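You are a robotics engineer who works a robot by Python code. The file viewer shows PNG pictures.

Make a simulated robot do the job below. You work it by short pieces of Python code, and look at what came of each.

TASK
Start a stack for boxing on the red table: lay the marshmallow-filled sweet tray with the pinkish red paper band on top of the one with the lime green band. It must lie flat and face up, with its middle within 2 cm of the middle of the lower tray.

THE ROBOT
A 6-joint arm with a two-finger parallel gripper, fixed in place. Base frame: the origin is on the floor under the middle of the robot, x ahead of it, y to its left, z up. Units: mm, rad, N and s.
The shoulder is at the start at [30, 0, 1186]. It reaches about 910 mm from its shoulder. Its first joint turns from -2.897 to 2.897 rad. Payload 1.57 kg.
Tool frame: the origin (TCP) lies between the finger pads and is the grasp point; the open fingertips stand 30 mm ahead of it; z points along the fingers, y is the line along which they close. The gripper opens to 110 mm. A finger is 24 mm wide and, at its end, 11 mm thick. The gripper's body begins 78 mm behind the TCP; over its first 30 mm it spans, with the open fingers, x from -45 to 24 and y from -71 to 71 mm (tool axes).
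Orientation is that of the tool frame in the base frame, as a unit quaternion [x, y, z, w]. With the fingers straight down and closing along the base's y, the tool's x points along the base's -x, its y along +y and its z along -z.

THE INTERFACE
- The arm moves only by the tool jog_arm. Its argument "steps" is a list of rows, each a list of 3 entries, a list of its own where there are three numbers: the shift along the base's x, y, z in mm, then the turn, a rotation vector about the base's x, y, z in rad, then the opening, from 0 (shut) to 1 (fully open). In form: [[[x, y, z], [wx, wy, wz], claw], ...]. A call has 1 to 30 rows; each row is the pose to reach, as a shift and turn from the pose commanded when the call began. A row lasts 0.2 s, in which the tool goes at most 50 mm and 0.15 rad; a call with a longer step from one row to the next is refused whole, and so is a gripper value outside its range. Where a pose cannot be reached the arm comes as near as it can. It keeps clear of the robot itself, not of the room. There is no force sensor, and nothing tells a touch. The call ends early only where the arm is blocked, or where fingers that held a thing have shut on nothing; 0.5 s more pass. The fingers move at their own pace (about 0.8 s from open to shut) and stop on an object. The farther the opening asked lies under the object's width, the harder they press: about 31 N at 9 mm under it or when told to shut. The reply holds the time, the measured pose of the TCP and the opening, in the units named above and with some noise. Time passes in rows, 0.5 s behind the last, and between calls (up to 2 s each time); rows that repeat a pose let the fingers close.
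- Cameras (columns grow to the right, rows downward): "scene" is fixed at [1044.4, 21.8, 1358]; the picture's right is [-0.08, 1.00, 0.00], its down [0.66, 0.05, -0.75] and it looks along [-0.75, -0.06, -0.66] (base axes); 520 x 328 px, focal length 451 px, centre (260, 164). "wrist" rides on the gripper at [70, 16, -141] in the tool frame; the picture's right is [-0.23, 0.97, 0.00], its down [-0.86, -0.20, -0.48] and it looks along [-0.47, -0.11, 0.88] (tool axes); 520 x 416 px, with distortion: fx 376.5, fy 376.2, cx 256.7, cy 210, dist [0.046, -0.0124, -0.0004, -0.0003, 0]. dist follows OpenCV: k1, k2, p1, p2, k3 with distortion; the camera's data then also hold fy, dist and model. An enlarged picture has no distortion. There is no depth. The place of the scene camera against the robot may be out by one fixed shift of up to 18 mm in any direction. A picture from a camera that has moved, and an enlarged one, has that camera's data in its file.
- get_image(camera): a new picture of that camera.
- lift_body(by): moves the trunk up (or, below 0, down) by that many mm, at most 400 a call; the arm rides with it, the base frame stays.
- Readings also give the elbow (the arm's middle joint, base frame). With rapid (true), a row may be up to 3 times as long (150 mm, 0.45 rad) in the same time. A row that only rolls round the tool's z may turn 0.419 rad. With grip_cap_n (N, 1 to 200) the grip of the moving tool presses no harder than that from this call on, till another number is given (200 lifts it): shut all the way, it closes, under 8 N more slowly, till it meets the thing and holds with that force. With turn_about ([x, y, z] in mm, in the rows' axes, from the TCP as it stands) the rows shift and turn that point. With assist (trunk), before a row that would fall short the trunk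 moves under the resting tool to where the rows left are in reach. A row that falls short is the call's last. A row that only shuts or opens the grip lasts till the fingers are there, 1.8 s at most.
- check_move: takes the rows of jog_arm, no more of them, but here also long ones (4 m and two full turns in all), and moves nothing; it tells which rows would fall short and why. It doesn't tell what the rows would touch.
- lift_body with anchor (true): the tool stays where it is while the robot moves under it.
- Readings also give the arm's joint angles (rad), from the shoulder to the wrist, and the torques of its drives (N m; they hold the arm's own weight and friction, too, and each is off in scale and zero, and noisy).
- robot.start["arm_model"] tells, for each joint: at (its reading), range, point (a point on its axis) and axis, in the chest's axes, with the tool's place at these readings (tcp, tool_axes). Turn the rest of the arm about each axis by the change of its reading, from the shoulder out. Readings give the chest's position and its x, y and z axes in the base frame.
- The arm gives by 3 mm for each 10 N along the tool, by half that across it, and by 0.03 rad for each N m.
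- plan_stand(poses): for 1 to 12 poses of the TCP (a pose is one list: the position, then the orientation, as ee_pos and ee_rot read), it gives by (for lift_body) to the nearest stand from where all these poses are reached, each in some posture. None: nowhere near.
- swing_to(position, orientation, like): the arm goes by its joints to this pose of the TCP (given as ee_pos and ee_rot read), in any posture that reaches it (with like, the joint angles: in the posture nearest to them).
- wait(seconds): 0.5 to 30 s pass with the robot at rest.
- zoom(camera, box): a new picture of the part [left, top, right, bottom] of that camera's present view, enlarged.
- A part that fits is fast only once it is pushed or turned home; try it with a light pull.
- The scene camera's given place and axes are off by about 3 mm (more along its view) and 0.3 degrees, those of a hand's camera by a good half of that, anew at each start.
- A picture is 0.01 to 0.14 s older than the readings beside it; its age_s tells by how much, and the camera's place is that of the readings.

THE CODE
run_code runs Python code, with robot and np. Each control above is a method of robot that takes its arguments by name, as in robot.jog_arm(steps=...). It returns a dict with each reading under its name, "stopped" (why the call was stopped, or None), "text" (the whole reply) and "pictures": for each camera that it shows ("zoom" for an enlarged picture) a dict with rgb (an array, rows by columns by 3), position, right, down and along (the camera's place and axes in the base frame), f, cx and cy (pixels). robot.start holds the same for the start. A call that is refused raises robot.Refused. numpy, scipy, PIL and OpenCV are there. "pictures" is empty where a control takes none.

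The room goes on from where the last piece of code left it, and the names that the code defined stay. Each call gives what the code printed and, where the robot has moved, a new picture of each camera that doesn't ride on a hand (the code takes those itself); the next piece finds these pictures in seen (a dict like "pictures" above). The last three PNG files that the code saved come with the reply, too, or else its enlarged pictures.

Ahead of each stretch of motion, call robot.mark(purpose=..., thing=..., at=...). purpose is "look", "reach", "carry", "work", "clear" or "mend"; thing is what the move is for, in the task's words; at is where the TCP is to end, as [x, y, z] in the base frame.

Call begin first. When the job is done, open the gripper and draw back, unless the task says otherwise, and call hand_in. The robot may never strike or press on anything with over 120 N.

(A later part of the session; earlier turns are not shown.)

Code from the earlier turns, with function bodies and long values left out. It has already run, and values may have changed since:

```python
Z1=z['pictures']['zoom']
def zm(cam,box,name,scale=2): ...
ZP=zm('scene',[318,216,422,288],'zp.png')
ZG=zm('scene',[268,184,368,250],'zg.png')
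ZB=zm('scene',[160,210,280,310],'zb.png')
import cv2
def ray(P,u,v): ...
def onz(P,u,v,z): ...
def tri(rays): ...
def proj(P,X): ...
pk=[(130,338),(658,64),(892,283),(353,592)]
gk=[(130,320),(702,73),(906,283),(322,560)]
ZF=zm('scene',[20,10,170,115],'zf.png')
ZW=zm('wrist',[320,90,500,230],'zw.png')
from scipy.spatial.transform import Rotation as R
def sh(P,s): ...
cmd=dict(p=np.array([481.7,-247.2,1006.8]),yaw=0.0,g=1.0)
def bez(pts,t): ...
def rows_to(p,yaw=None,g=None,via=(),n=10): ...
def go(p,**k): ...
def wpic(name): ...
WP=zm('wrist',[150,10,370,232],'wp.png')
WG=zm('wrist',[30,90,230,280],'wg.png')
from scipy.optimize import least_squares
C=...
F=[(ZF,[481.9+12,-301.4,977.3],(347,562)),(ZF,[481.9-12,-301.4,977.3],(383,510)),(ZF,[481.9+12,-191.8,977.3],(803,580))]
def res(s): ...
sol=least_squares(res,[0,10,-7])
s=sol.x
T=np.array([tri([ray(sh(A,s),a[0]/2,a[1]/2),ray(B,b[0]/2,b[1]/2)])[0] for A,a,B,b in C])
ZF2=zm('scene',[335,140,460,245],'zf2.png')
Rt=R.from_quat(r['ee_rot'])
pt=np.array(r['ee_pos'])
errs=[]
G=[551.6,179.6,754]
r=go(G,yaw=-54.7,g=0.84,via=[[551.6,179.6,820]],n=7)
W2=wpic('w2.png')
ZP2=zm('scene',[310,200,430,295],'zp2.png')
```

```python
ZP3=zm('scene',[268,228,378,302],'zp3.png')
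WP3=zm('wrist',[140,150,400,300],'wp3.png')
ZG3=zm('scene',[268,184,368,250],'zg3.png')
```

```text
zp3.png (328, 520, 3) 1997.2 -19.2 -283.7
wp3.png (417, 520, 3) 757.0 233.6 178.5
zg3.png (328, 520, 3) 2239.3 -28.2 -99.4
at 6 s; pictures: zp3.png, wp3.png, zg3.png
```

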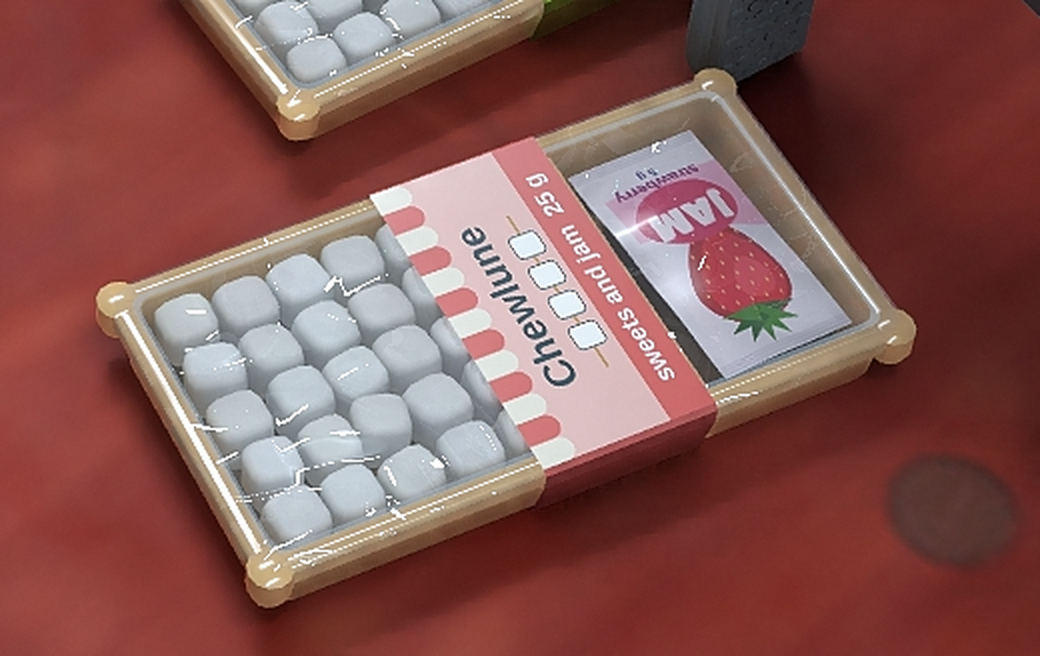

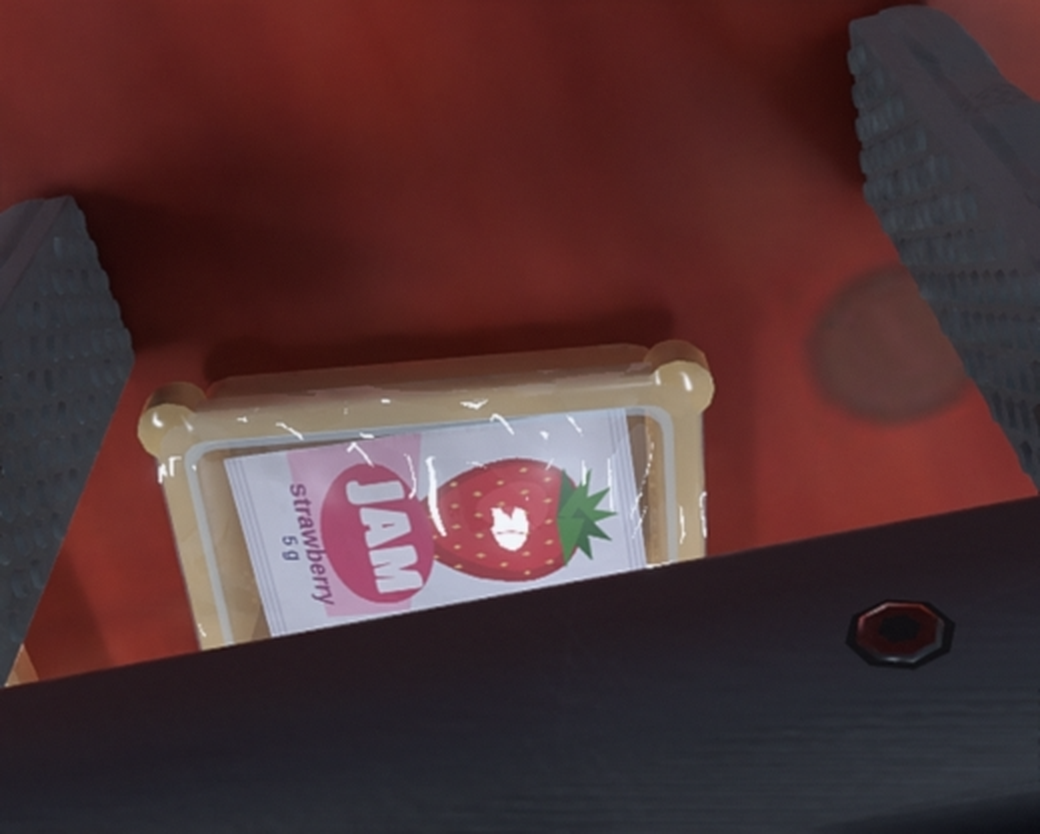

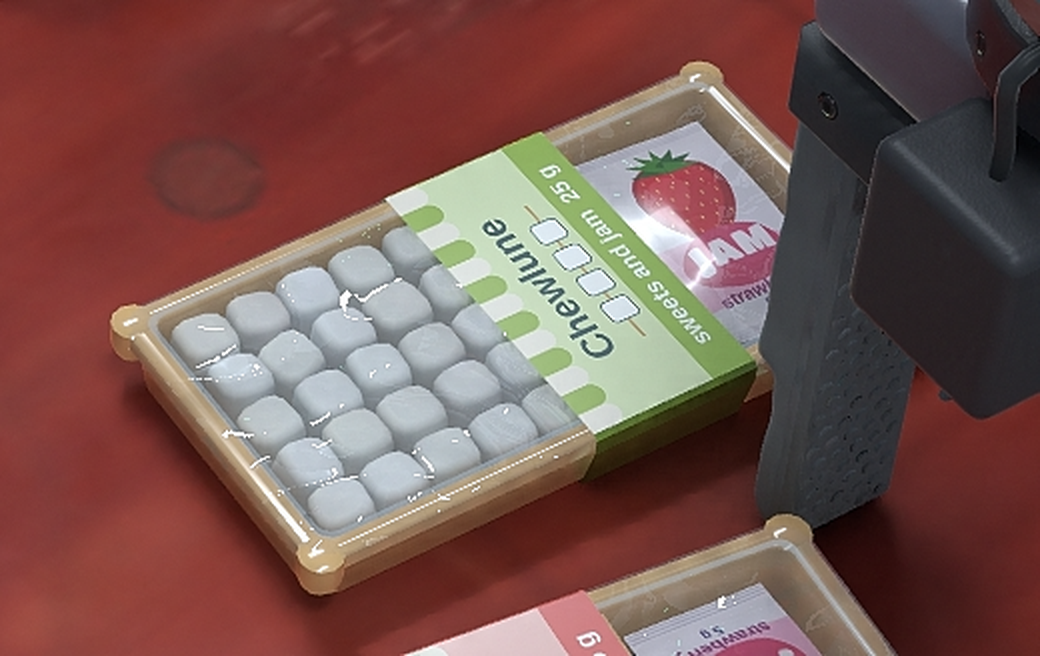

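```python
pk3=[(116,297),(716,83),(895,325),(270,571)]
for a,b in [((716,83),(167,428)),((895,325),(684,383))]:
    print(tri([ray(sh(ZP3,s),a[0]/2,a[1]/2),ray(WP3,b[0]/2,b[1]/2)]))
print('green corner wrist-wrist',tri([ray(WG,574/2,69/2),ray(W2,127/2,270/2)]),onz(W2,127/2,270/2,736.6))
c=np.array([onz(sh(ZP3,s),u/2,v/2,736.8) for u,v in pk3]);print(c,c.mean(0),[round(float(np.linalg.norm(c[i]-c[(i+1)%4])),1) for i in range(4)],np.degrees(np.arctan2(*(c[1]-c[0]+c[2]-c[3])[[1,0]])))
print('earlier pic',onz(sh(ZP2,s),348/2,256/2,736.8),onz(sh(ZP2,s),487/2,447/2,736.8))
g=np.array([onz(sh(ZG,s),u/2,v/2,736.8) for u,v in gk]);print(g,g.mean(0))
c0=np.array([onz(sh(ZP,s),u/2,v/2,736.8) for u,v in pk]);print(c0.mean(0))
Rt=R.from_quat(r['ee_rot']);pt=np.array(r['ee_pos'])
print('pink in tool',Rt.inv().apply(c-pt));print('green in tool',Rt.inv().apply(g-pt))
for loc,uv in [([12,-46.4,30],(413,233)),([-12,46.4,30],(603,535))]:
    X=pt+Rt.apply(loc);o,d=ray(sh(ZP2,s),uv[0]/2,uv[1]/2);print((X-o)-d*((X-o)@d))
```

```text
(array([526.35, 141.02, 736.91]), [np.float64(0.03027061368396652), np.float64(0.030270613684123628)])
(array([582.04, 170.49, 737.15]), [np.float64(0.004590710570732839), np.float64(0.004590710570751095)])
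green corner wrist-wrist (array([466.12, 166.85, 736.16]), [np.float64(0.4031891125352446), np.float64(0.4031891125352507)]) [466.53 166.74 736.6 ]
[[586.83  25.77 736.8 ]
 [526.23 141.02 736.8 ]
 [581.78 170.57 736.8 ]
 [643.46  55.73 736.8 ]] [584.57  98.27 736.8 ] [130.2, 62.9, 130.4, 64.1] 117.98897086829574
earlier pic [525.57 141.05 736.8 ] [581.92 170.44 736.8 ]
[[485.74  23.2  736.8 ]
 [412.41 131.25 736.8 ]
 [465.21 166.3  736.8 ]
 [539.3   59.27 736.8 ]] [475.67  95.   736.8 ]
[551.07 180.32 736.8 ]
pink in tool [[-145.81  -57.11   17.41]
 [ -16.69  -40.36   17.19]
 [ -24.48   22.08   17.26]
 [-153.9     6.45   17.48]]
green in tool [[ -89.75 -141.26   17.23]
 [  40.82 -139.06   17.  ]
 [  39.1   -75.71   17.06]
 [ -91.07  -76.7    17.29]]
[-0.45  0.24  0.43]
[-1.26 -3.56 -0.04]
at 6 s; pictures: none, as the robot has not moved
```

```python
PC=c.mean(0)[:2];ax=np.array([np.cos(np.radians(118)),np.sin(np.radians(118))])
G=[*(PC+7*ax),754]
robot.mark(purpose='mend',thing='sweet tray with the pinkish red paper band',at=[float(v) for v in G])
p0=cmd['p'].copy();A=np.array([G[0]+0.7,G[1]+0.5,782])
rows=[]
for f,z in [(0,762),(0.0,779),(0.12,792),(0.38,797),(0.68,797),(0.9,793),(0.99,786),(1,782)]:
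    d=(A-p0)*f;d[2]=z-p0[2]
    rows.append([d.tolist(),[0,0,float(np.radians(-62-cmd['yaw'])*f)],float(0.84+(0.73-0.84)*f)])
r=robot.jog_arm(steps=rows);cmd.update(p=A,yaw=-62.0,g=0.73);print(r['text'],r['stopped'])
W3=wpic('w3.png')
ZP4=zm('scene',[268,215,385,302],'zp4.png')
```

```text
t: 7.7
ee_pos: [580.2, 104.8, 782.0]
ee_rot: [0.514, 0.858, -0.002, -0.002]
opening: 79.8
joint angles: [-0.188, 1.267, 0.0, 1.218, -0.201, 0.766, 1.07]
joint torques: [0.1, -23.31, 0.28, -6.95, -0.02, -0.09, -0.02]
elbow: [361.6, 62.3, 1252.9]
joints allow a turn about the tool's z of: [1.92, -4.014]
trunk travel left (down, up): [-179.0, 411.0]
chest position: [-0.3, -0.0, 1186.4]
chest axes: [[1.0, 0.0, 0.0001], [0.0, 1.0, 0.0], [-0.0001, 0.0, 1.0]] None
zp4.png (328, 520, 3) 1698.8 9.3 -192.3
at 8 s; pictures: scene, w3.png, zp4.png
```

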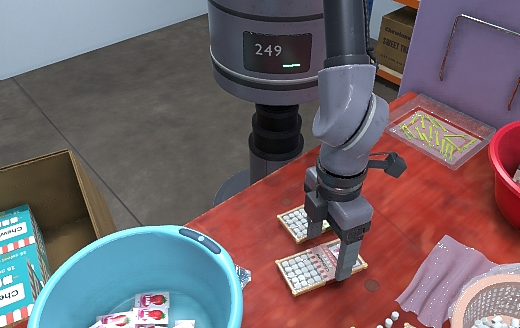

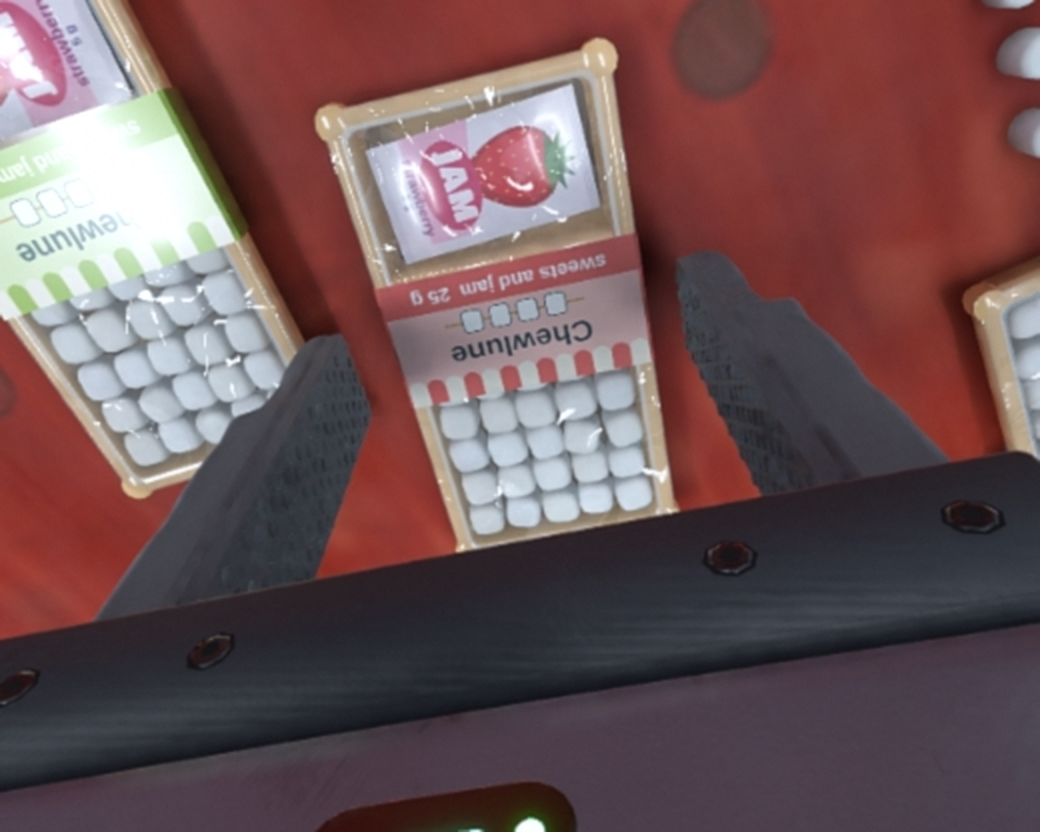

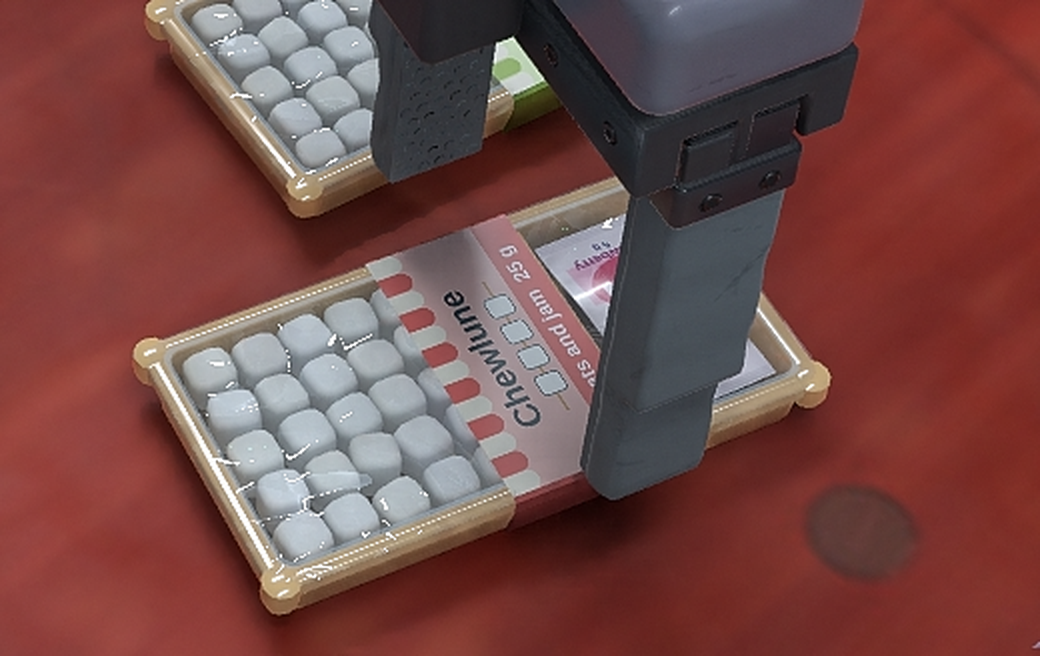

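```python
Rt=R.from_quat(r['ee_rot']);pt=np.array(r['ee_pos'])
tl=lambda X:Rt.inv().apply(np.array(X)-pt)
print('band',tl([onz(W3,u/2,v/2,738.2) for u,v in [(374,289),(637,235),(651,364),(415,408)]]))
print('tips',tl([onz(W3,u/2,v/2,752) for u,v in [(343,335),(371,405),(678,261),(686,340)]]))
print('green',tl(g),tl([onz(W3,u/2,v/2,738) for u,v in [(160,90),(236,241)]]))
print('pink',tl(c))
```

```text
band [[ 16.12 -32.71  44.  ]
 [ 14.62  34.65  43.63]
 [-20.66  33.12  43.59]
 [-19.14 -32.48  43.95]]
tips [[ 10.69 -40.11  30.24]
 [ -9.16 -39.58  30.21]
 [ 10.56  41.55  29.79]
 [ -9.5   41.02  29.76]]
green [[ -27.44 -121.53   45.83]
 [ 102.42 -135.21   46.08]
 [ 108.41  -72.12   45.75]
 [ -20.91  -57.29   45.49]] [[ 70.53 -64.51  44.45]
 [ 35.3  -61.9   44.39]]
pink [[-72.87 -31.2   45.27]
 [ 57.33 -30.25  45.45]
 [ 57.18  32.67  45.1 ]
 [-73.18  32.87  44.92]]
at 8 s; pictures: none, as the robot has not moved
```

```python
G=[float(cmd['p'][0]),float(cmd['p'][1]),754.0]
robot.mark(purpose='reach',thing='sweet tray with the pinkish red paper band',at=G)
r=go(G,n=3)
Zc=robot.zoom(camera='scene',box=[268,215,385,302])['pictures']['zoom']
tm=ZP4['rgb'][160:310,60:200]
m=cv2.matchTemplate(Zc['rgb'],tm,cv2.TM_CCOEFF_NORMED);_,mv,_,ml=cv2.minMaxLoc(m);print(mv,ml)
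if mv>0.9 and abs(ml[0]-60)<5 and abs(ml[1]-160)<5 and not r['stopped']:
    r=robot.jog_arm(steps=[[[0,0,0],[0,0,0],0.0]],grip_cap_n=12);cmd['g']=0.0;print(r['text'],r['stopped'])
W4=wpic('w4.png')
ZP5=zm('scene',[268,215,385,302],'zp5.png')
```

```text
t: 8.5
ee_pos: [582.7, 105.0, 753.3]
ee_rot: [0.514, 0.858, -0.002, -0.002]
opening: 79.8
joint angles: [-0.187, 1.346, 0.0, 1.147, -0.199, 0.757, 1.072]
joint torques: [0.11, -23.1, -0.11, -6.31, -0.01, -0.02, -0.08]
elbow: [363.2, 63.3, 1224.1]
joints allow a turn about the tool's z of: [1.92, -4.014]
trunk travel left (down, up): [-179.0, 411.0]
chest position: [-0.2, 0.2, 1186.4]
chest axes: [[1.0, 0.0, 0.0], [0.0, 1.0, -0.0001], [0.0, 0.0001, 1.0]] 
stopped None
0.9967707395553589 (60, 160)
t: 9.9
ee_pos: [582.7, 104.9, 753.5]
ee_rot: [0.514, 0.858, -0.003, -0.001]
opening: 68.7
joint angles: [-0.187, 1.346, 0.0, 1.148, -0.199, 0.756, 1.072]
joint torques: [-0.46, -22.61, 0.57, -6.77, 0.0, 0.0, -0.06]
elbow: [369.0, 65.8, 1231.6]
joints allow a turn about the tool's z of: [1.92, -4.014]
trunk travel left (down, up): [-179.0, 411.0]
chest position: [-0.2, 0.1, 1186.4]
chest axes: [[1.0, 0.0, 0.0], [0.0, 1.0, 0.0], [0.0, 0.0, 1.0]] None
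zp5.png (328, 520, 3) 1698.8 9.3 -192.3
at 10 s; pictures: scene, w4.png, zp5.png
```

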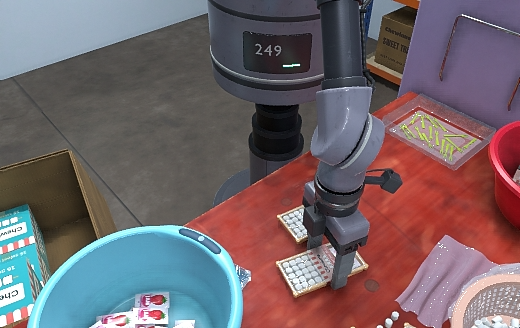

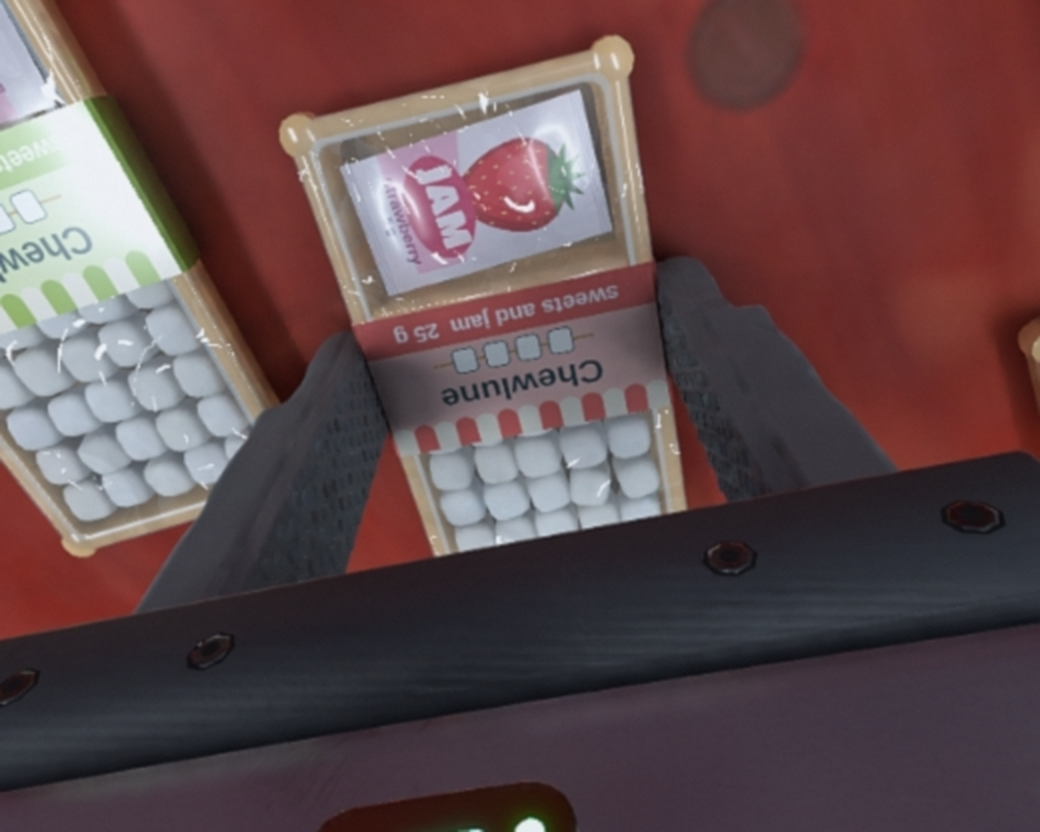

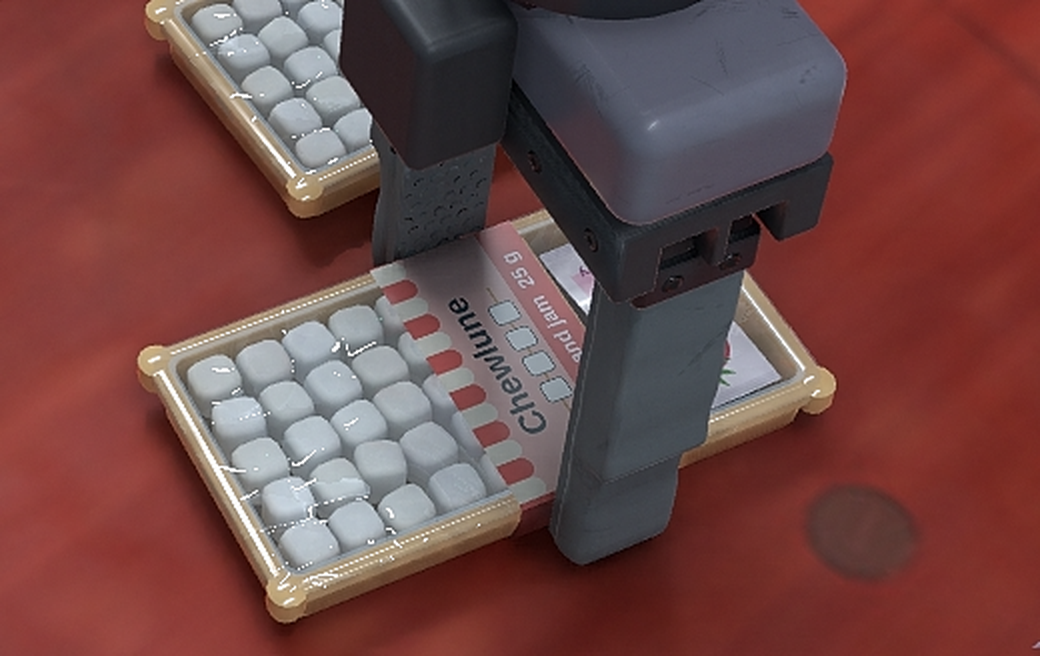

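```python
Rt=R.from_quat(r['ee_rot']);pt=np.array(r['ee_pos']);zgrasp=pt[2]
c5=np.array([onz(sh(ZP5,s),u/2,v/2,736.8) for u,v in [(155,358),(818,380),(287,594)]])
ctr=(c5[0]+c5[1])/2;off=tl(ctr);print(ctr,off,np.degrees(np.arctan2(*(c5[1]-c5[2])[[1,0]])))
print('jam corners wrist',tl([onz(W4,u/2,v/2,736.8) for u,v in [(298,135),(613,58)]]))
print('knot',tri([ray(WP,797/2,552/2),ray(W3,722/2,43/2),ray(sh(ZP3,s),952/2,510/2)]),tri([ray(WP3,893/2,345/2),ray(sh(ZP3,s),952/2,510/2)]))
print('band top',tri([ray(W4,352/2,326/2),ray(sh(ZP5,s),510/2,221/2)]),tri([ray(W4,400/2,457/2),ray(sh(ZP5,s),370/2,271/2)]),tri([ray(W4,668/2,405/2),ray(sh(ZP5,s),521/2,505/2)]))
print('green band bottom/top',tri([ray(W4,200/2,259/2),ray(sh(ZG,s),582/2,481/2)]),tri([ray(W4,185/2,273/2),ray(sh(ZG,s),596/2,436/2)]),tri([ray(W4,110/2,95/2),ray(sh(ZG,s),738/2,411/2)]),tri([ray(W4,85/2,99/2),ray(sh(ZG,s),756/2,363/2)]))
print('green yaw',np.degrees(np.arctan2(*(g[1]-g[0]+g[2]-g[3])[[1,0]])))
```

```text
[585.93  99.3  736.8 ] [-6.44  0.31 16.71] 118.6639128869206
jam corners wrist [[ 57.68 -30.55  16.81]
 [ 57.21  31.96  16.42]]
knot (array([611.13, 179.63, 721.71]), [np.float64(0.5918969127257033), np.float64(1.2524421936913601), np.float64(0.7310637191811321)]) (array([610.66, 179.53, 721.95]), [np.float64(0.9208384765185582), np.float64(0.9208384765184893)])
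band top (array([545.38, 105.42, 738.46]), [np.float64(0.37403112558633517), np.float64(0.37403112558621054)]) (array([561.81,  73.97, 737.7 ]), [np.float64(0.014551590472071973), np.float64(0.014551590472230915)]) (array([620.22, 105.16, 737.31]), [np.float64(0.8296186339683814), np.float64(0.8296186339683917)])
green band bottom/top (array([507.8 , 106.33, 725.26]), [np.float64(0.07509565397488062), np.float64(0.07509565397505964)]) (array([509.28, 107.67, 739.02]), [np.float64(0.24206086215551448), np.float64(0.24206086215552766)]) (array([487.32, 135.73, 723.46]), [np.float64(0.04747843115523648), np.float64(0.04747843115509813)]) (array([489.76, 137.14, 739.24]), [np.float64(0.24584673730848883), np.float64(0.24584673730851156)])
green yaw 124.42750973490237
at 10 s; pictures: none, as the robot has not moved
```

```python
robot.mark(purpose='carry',thing='sweet tray with the pinkish red paper band',at=[471.7,101.0,770.5])
p0=cmd['p'].copy()
r=go([471.7,101.0,786],yaw=-56.2,via=[[p0[0],p0[1],815],[p0[0]-15,p0[1],820],[471.7,101,825]],n=10)
W5=wpic('w5.png')
ZG5=zm('scene',[262,175,374,255],'zg5.png')
```

```text
t: 12.2
ee_pos: [470.8, 99.3, 785.4]
ee_rot: [0.472, 0.882, 0.001, -0.001]
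opening: 68.7
joint angles: [-0.222, 1.072, 0.0, 1.756, -0.087, 0.363, 1.11]
joint torques: [0.32, -19.4, 0.03, -4.45, -0.07, -0.16, -0.07]
elbow: [340.2, 69.7, 1318.9]
joints allow a turn about the tool's z of: [1.92, -4.014]
trunk travel left (down, up): [-179.0, 411.0]
chest position: [-0.2, -0.0, 1186.4]
chest axes: [[1.0, 0.0, 0.0], [0.0, 1.0, 0.0001], [0.0, -0.0001, 1.0]] 
stopped None
zg5.png (328, 520, 3) 1847.4 22.2 -45.1
at 12 s; pictures: scene, w5.png, zg5.png
```

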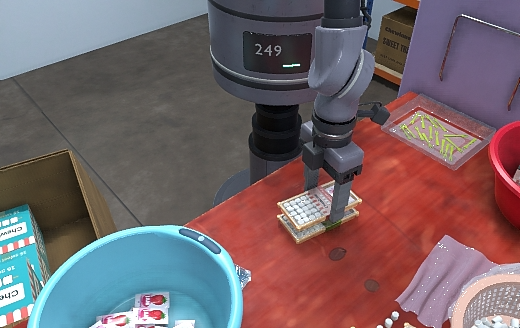

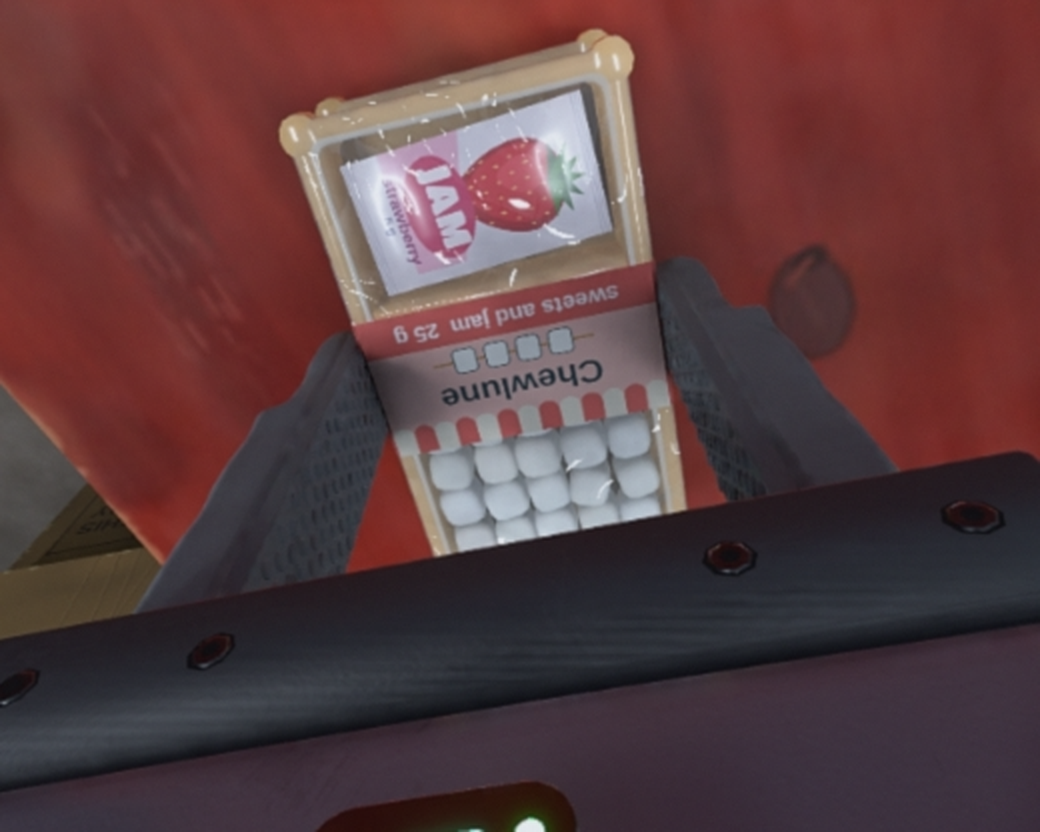

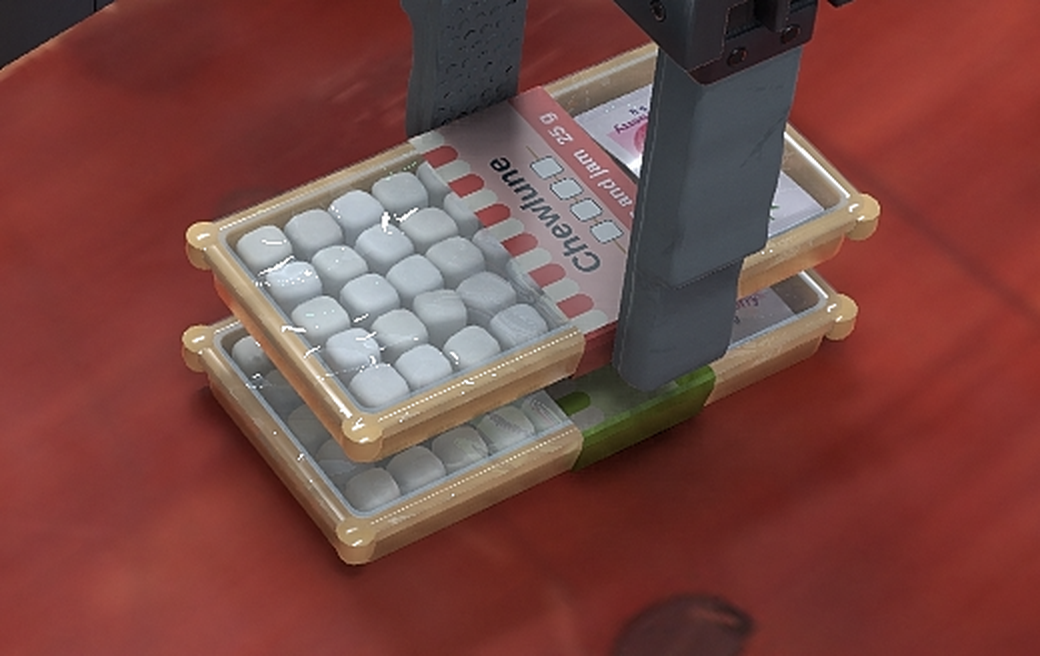

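```python
zt=736.8+r['ee_pos'][2]-zgrasp
up=np.array([onz(sh(ZG5,s),u/2,v/2,zt) for u,v in [(203,233),(861,206),(363,430)]])
lo=np.array([onz(sh(ZG5,s),u/2,v/2,736.8) for u,v in [(198,337),(839,306),(356,534)]])
d=(lo-up).mean(0)[:2];print(lo-up,d)
assert np.linalg.norm(d)<6
Pl=[float(cmd['p'][0]+d[0]),float(cmd['p'][1]+d[1]),770.5]
robot.mark(purpose='carry',thing='sweet tray with the pinkish red paper band',at=Pl)
r=go(Pl,n=4)
W6=wpic('w6.png')
ZG6=zm('scene',[272,185,364,248],'zg6.png')
```

```text
[[  1.4   -0.15 -31.9 ]
 [  0.23  -0.33 -31.9 ]
 [  1.2    0.34 -31.9 ]] [ 0.94 -0.04]
t: 13.4
ee_pos: [472.8, 98.6, 769.9]
ee_rot: [0.471, 0.882, -0.001, 0.0]
opening: 68.7
joint angles: [-0.222, 1.117, 0.0, 1.723, -0.094, 0.353, 1.121]
joint torques: [-0.66, -18.39, -0.02, -4.82, 0.08, 0.03, -0.08]
elbow: [345.0, 70.9, 1306.0]
joints allow a turn about the tool's z of: [1.92, -4.014]
trunk travel left (down, up): [-179.0, 411.0]
chest position: [-0.4, 0.1, 1186.5]
chest axes: [[1.0, 0.0, 0.0001], [0.0, 1.0, 0.0], [-0.0001, 0.0, 1.0]] 
stopped None
zg6.png (328, 520, 3) 2345.9 -42.0 -109.3
at 13 s; pictures: scene, w6.png, zg6.png
```

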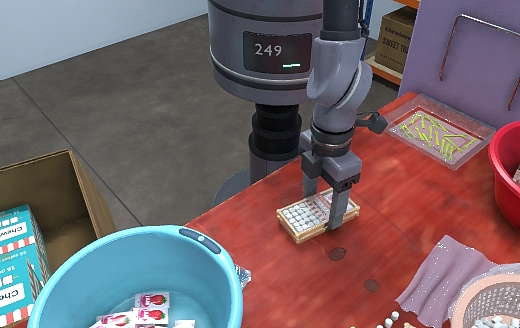

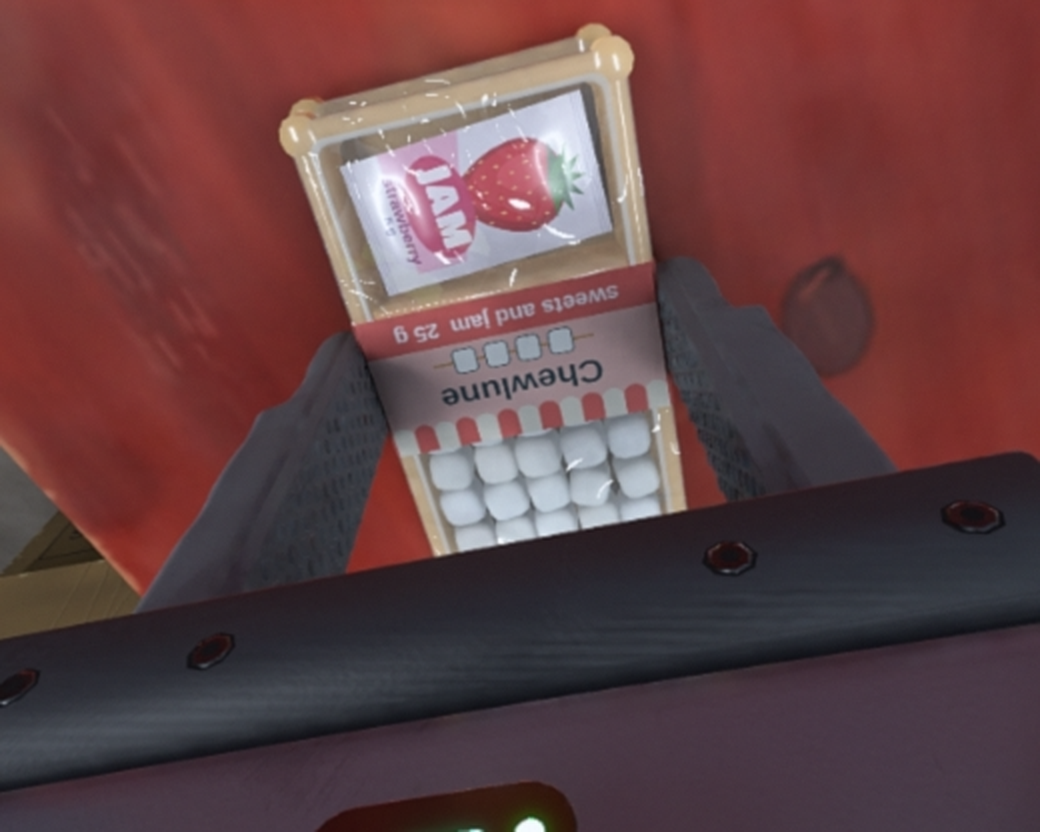

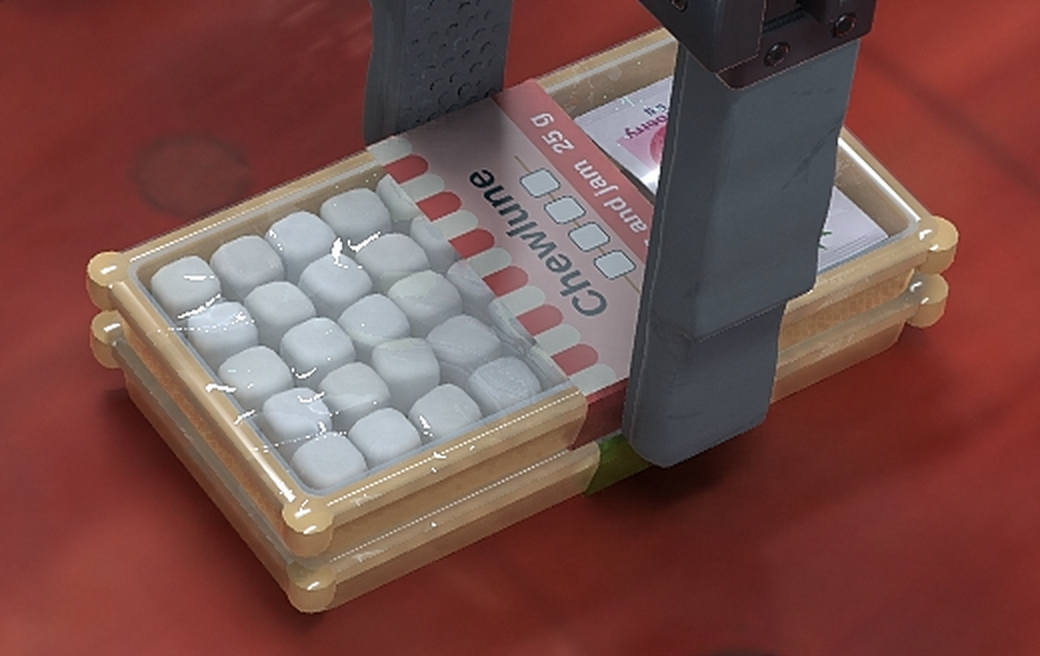

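```python
U=[Pl[0],Pl[1],890.0]
robot.mark(purpose='clear',thing='sweet tray with the pinkish red paper band',at=U)
r=robot.jog_arm(steps=[[[0,0,0],[0,0,0],0.9]]);cmd['g']=0.9;print(r['opening'],r['stopped'])
assert r['opening']>85
r=go(U,g=1.0,n=6)
W7=wpic('w7.png')
ZG7=zm('scene',[270,180,368,248],'zg7.png')
```

```text
99.6 None
t: 15.8
ee_pos: [472.4, 101.5, 888.9]
ee_rot: [0.473, 0.881, 0.001, 0.003]
opening: 107.6
joint angles: [-0.229, 0.812, 0.0, 1.852, -0.143, 0.55, 1.073]
joint torques: [0.2, -17.23, -0.35, -5.92, -0.05, -0.03, -0.13]
elbow: [295.8, 60.5, 1393.6]
joints allow a turn about the tool's z of: [1.92, -4.014]
trunk travel left (down, up): [-179.0, 411.0]
chest position: [-0.2, 0.1, 1186.4]
chest axes: [[1.0, 0.0, 0.0], [0.0, 1.0, 0.0], [0.0, 0.0, 1.0]] 
stopped None
zg7.png (328, 520, 3) 2173.4 -24.6 -77.2
at 16 s; pictures: scene, w7.png, zg7.png
```

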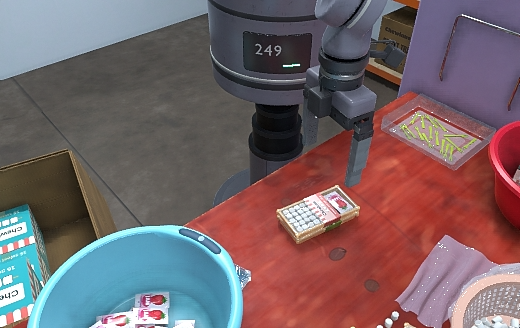

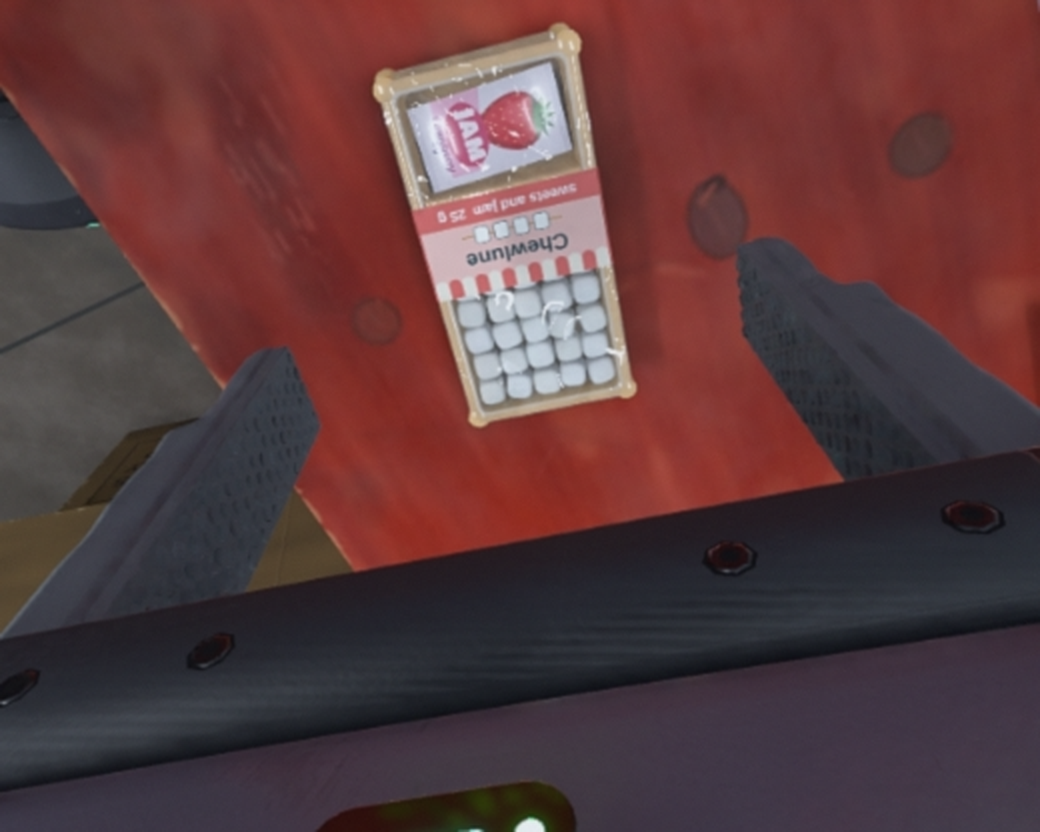

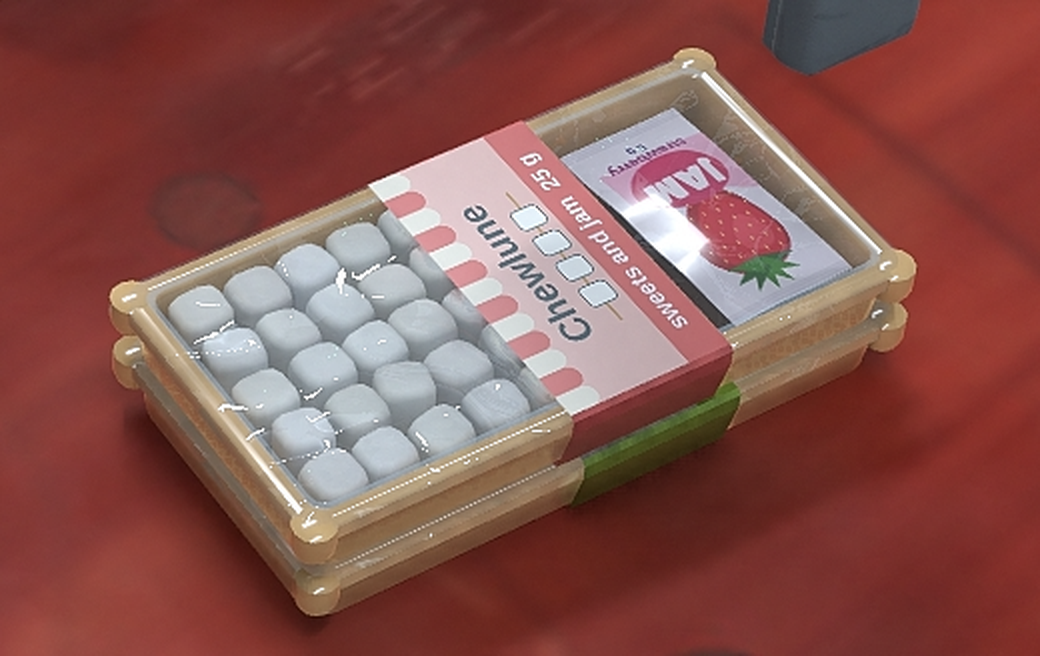

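```python
top=np.array([tri([ray(sh(ZG7,s),a[0]/2,a[1]/2),ray(W7,b[0]/2,b[1]/2)])[0] for a,b in [((129,294),(478,419)),((694,59),(384,90)),((894,263),(568,42)),((313,521),(627,390))]])
print(top,top.mean(0),'offset',top.mean(0)[:2]-g.mean(0)[:2])
print('green corner now/before',onz(sh(ZG7,s),318/2,583/2,736.8),g[3])
```

```text
[[486.41  22.52 752.46]
 [415.46 130.85 753.61]
 [467.76 165.69 753.28]
 [539.2   57.43 753.38]] [477.21  94.12 753.18] offset [ 1.54 -0.88]
green corner now/before [539.52  59.26 736.8 ] [539.3   59.27 736.8 ]
at 16 s; pictures: none, as the robot has not moved
```

Request:
hand_in()

```text
Handed in.
```

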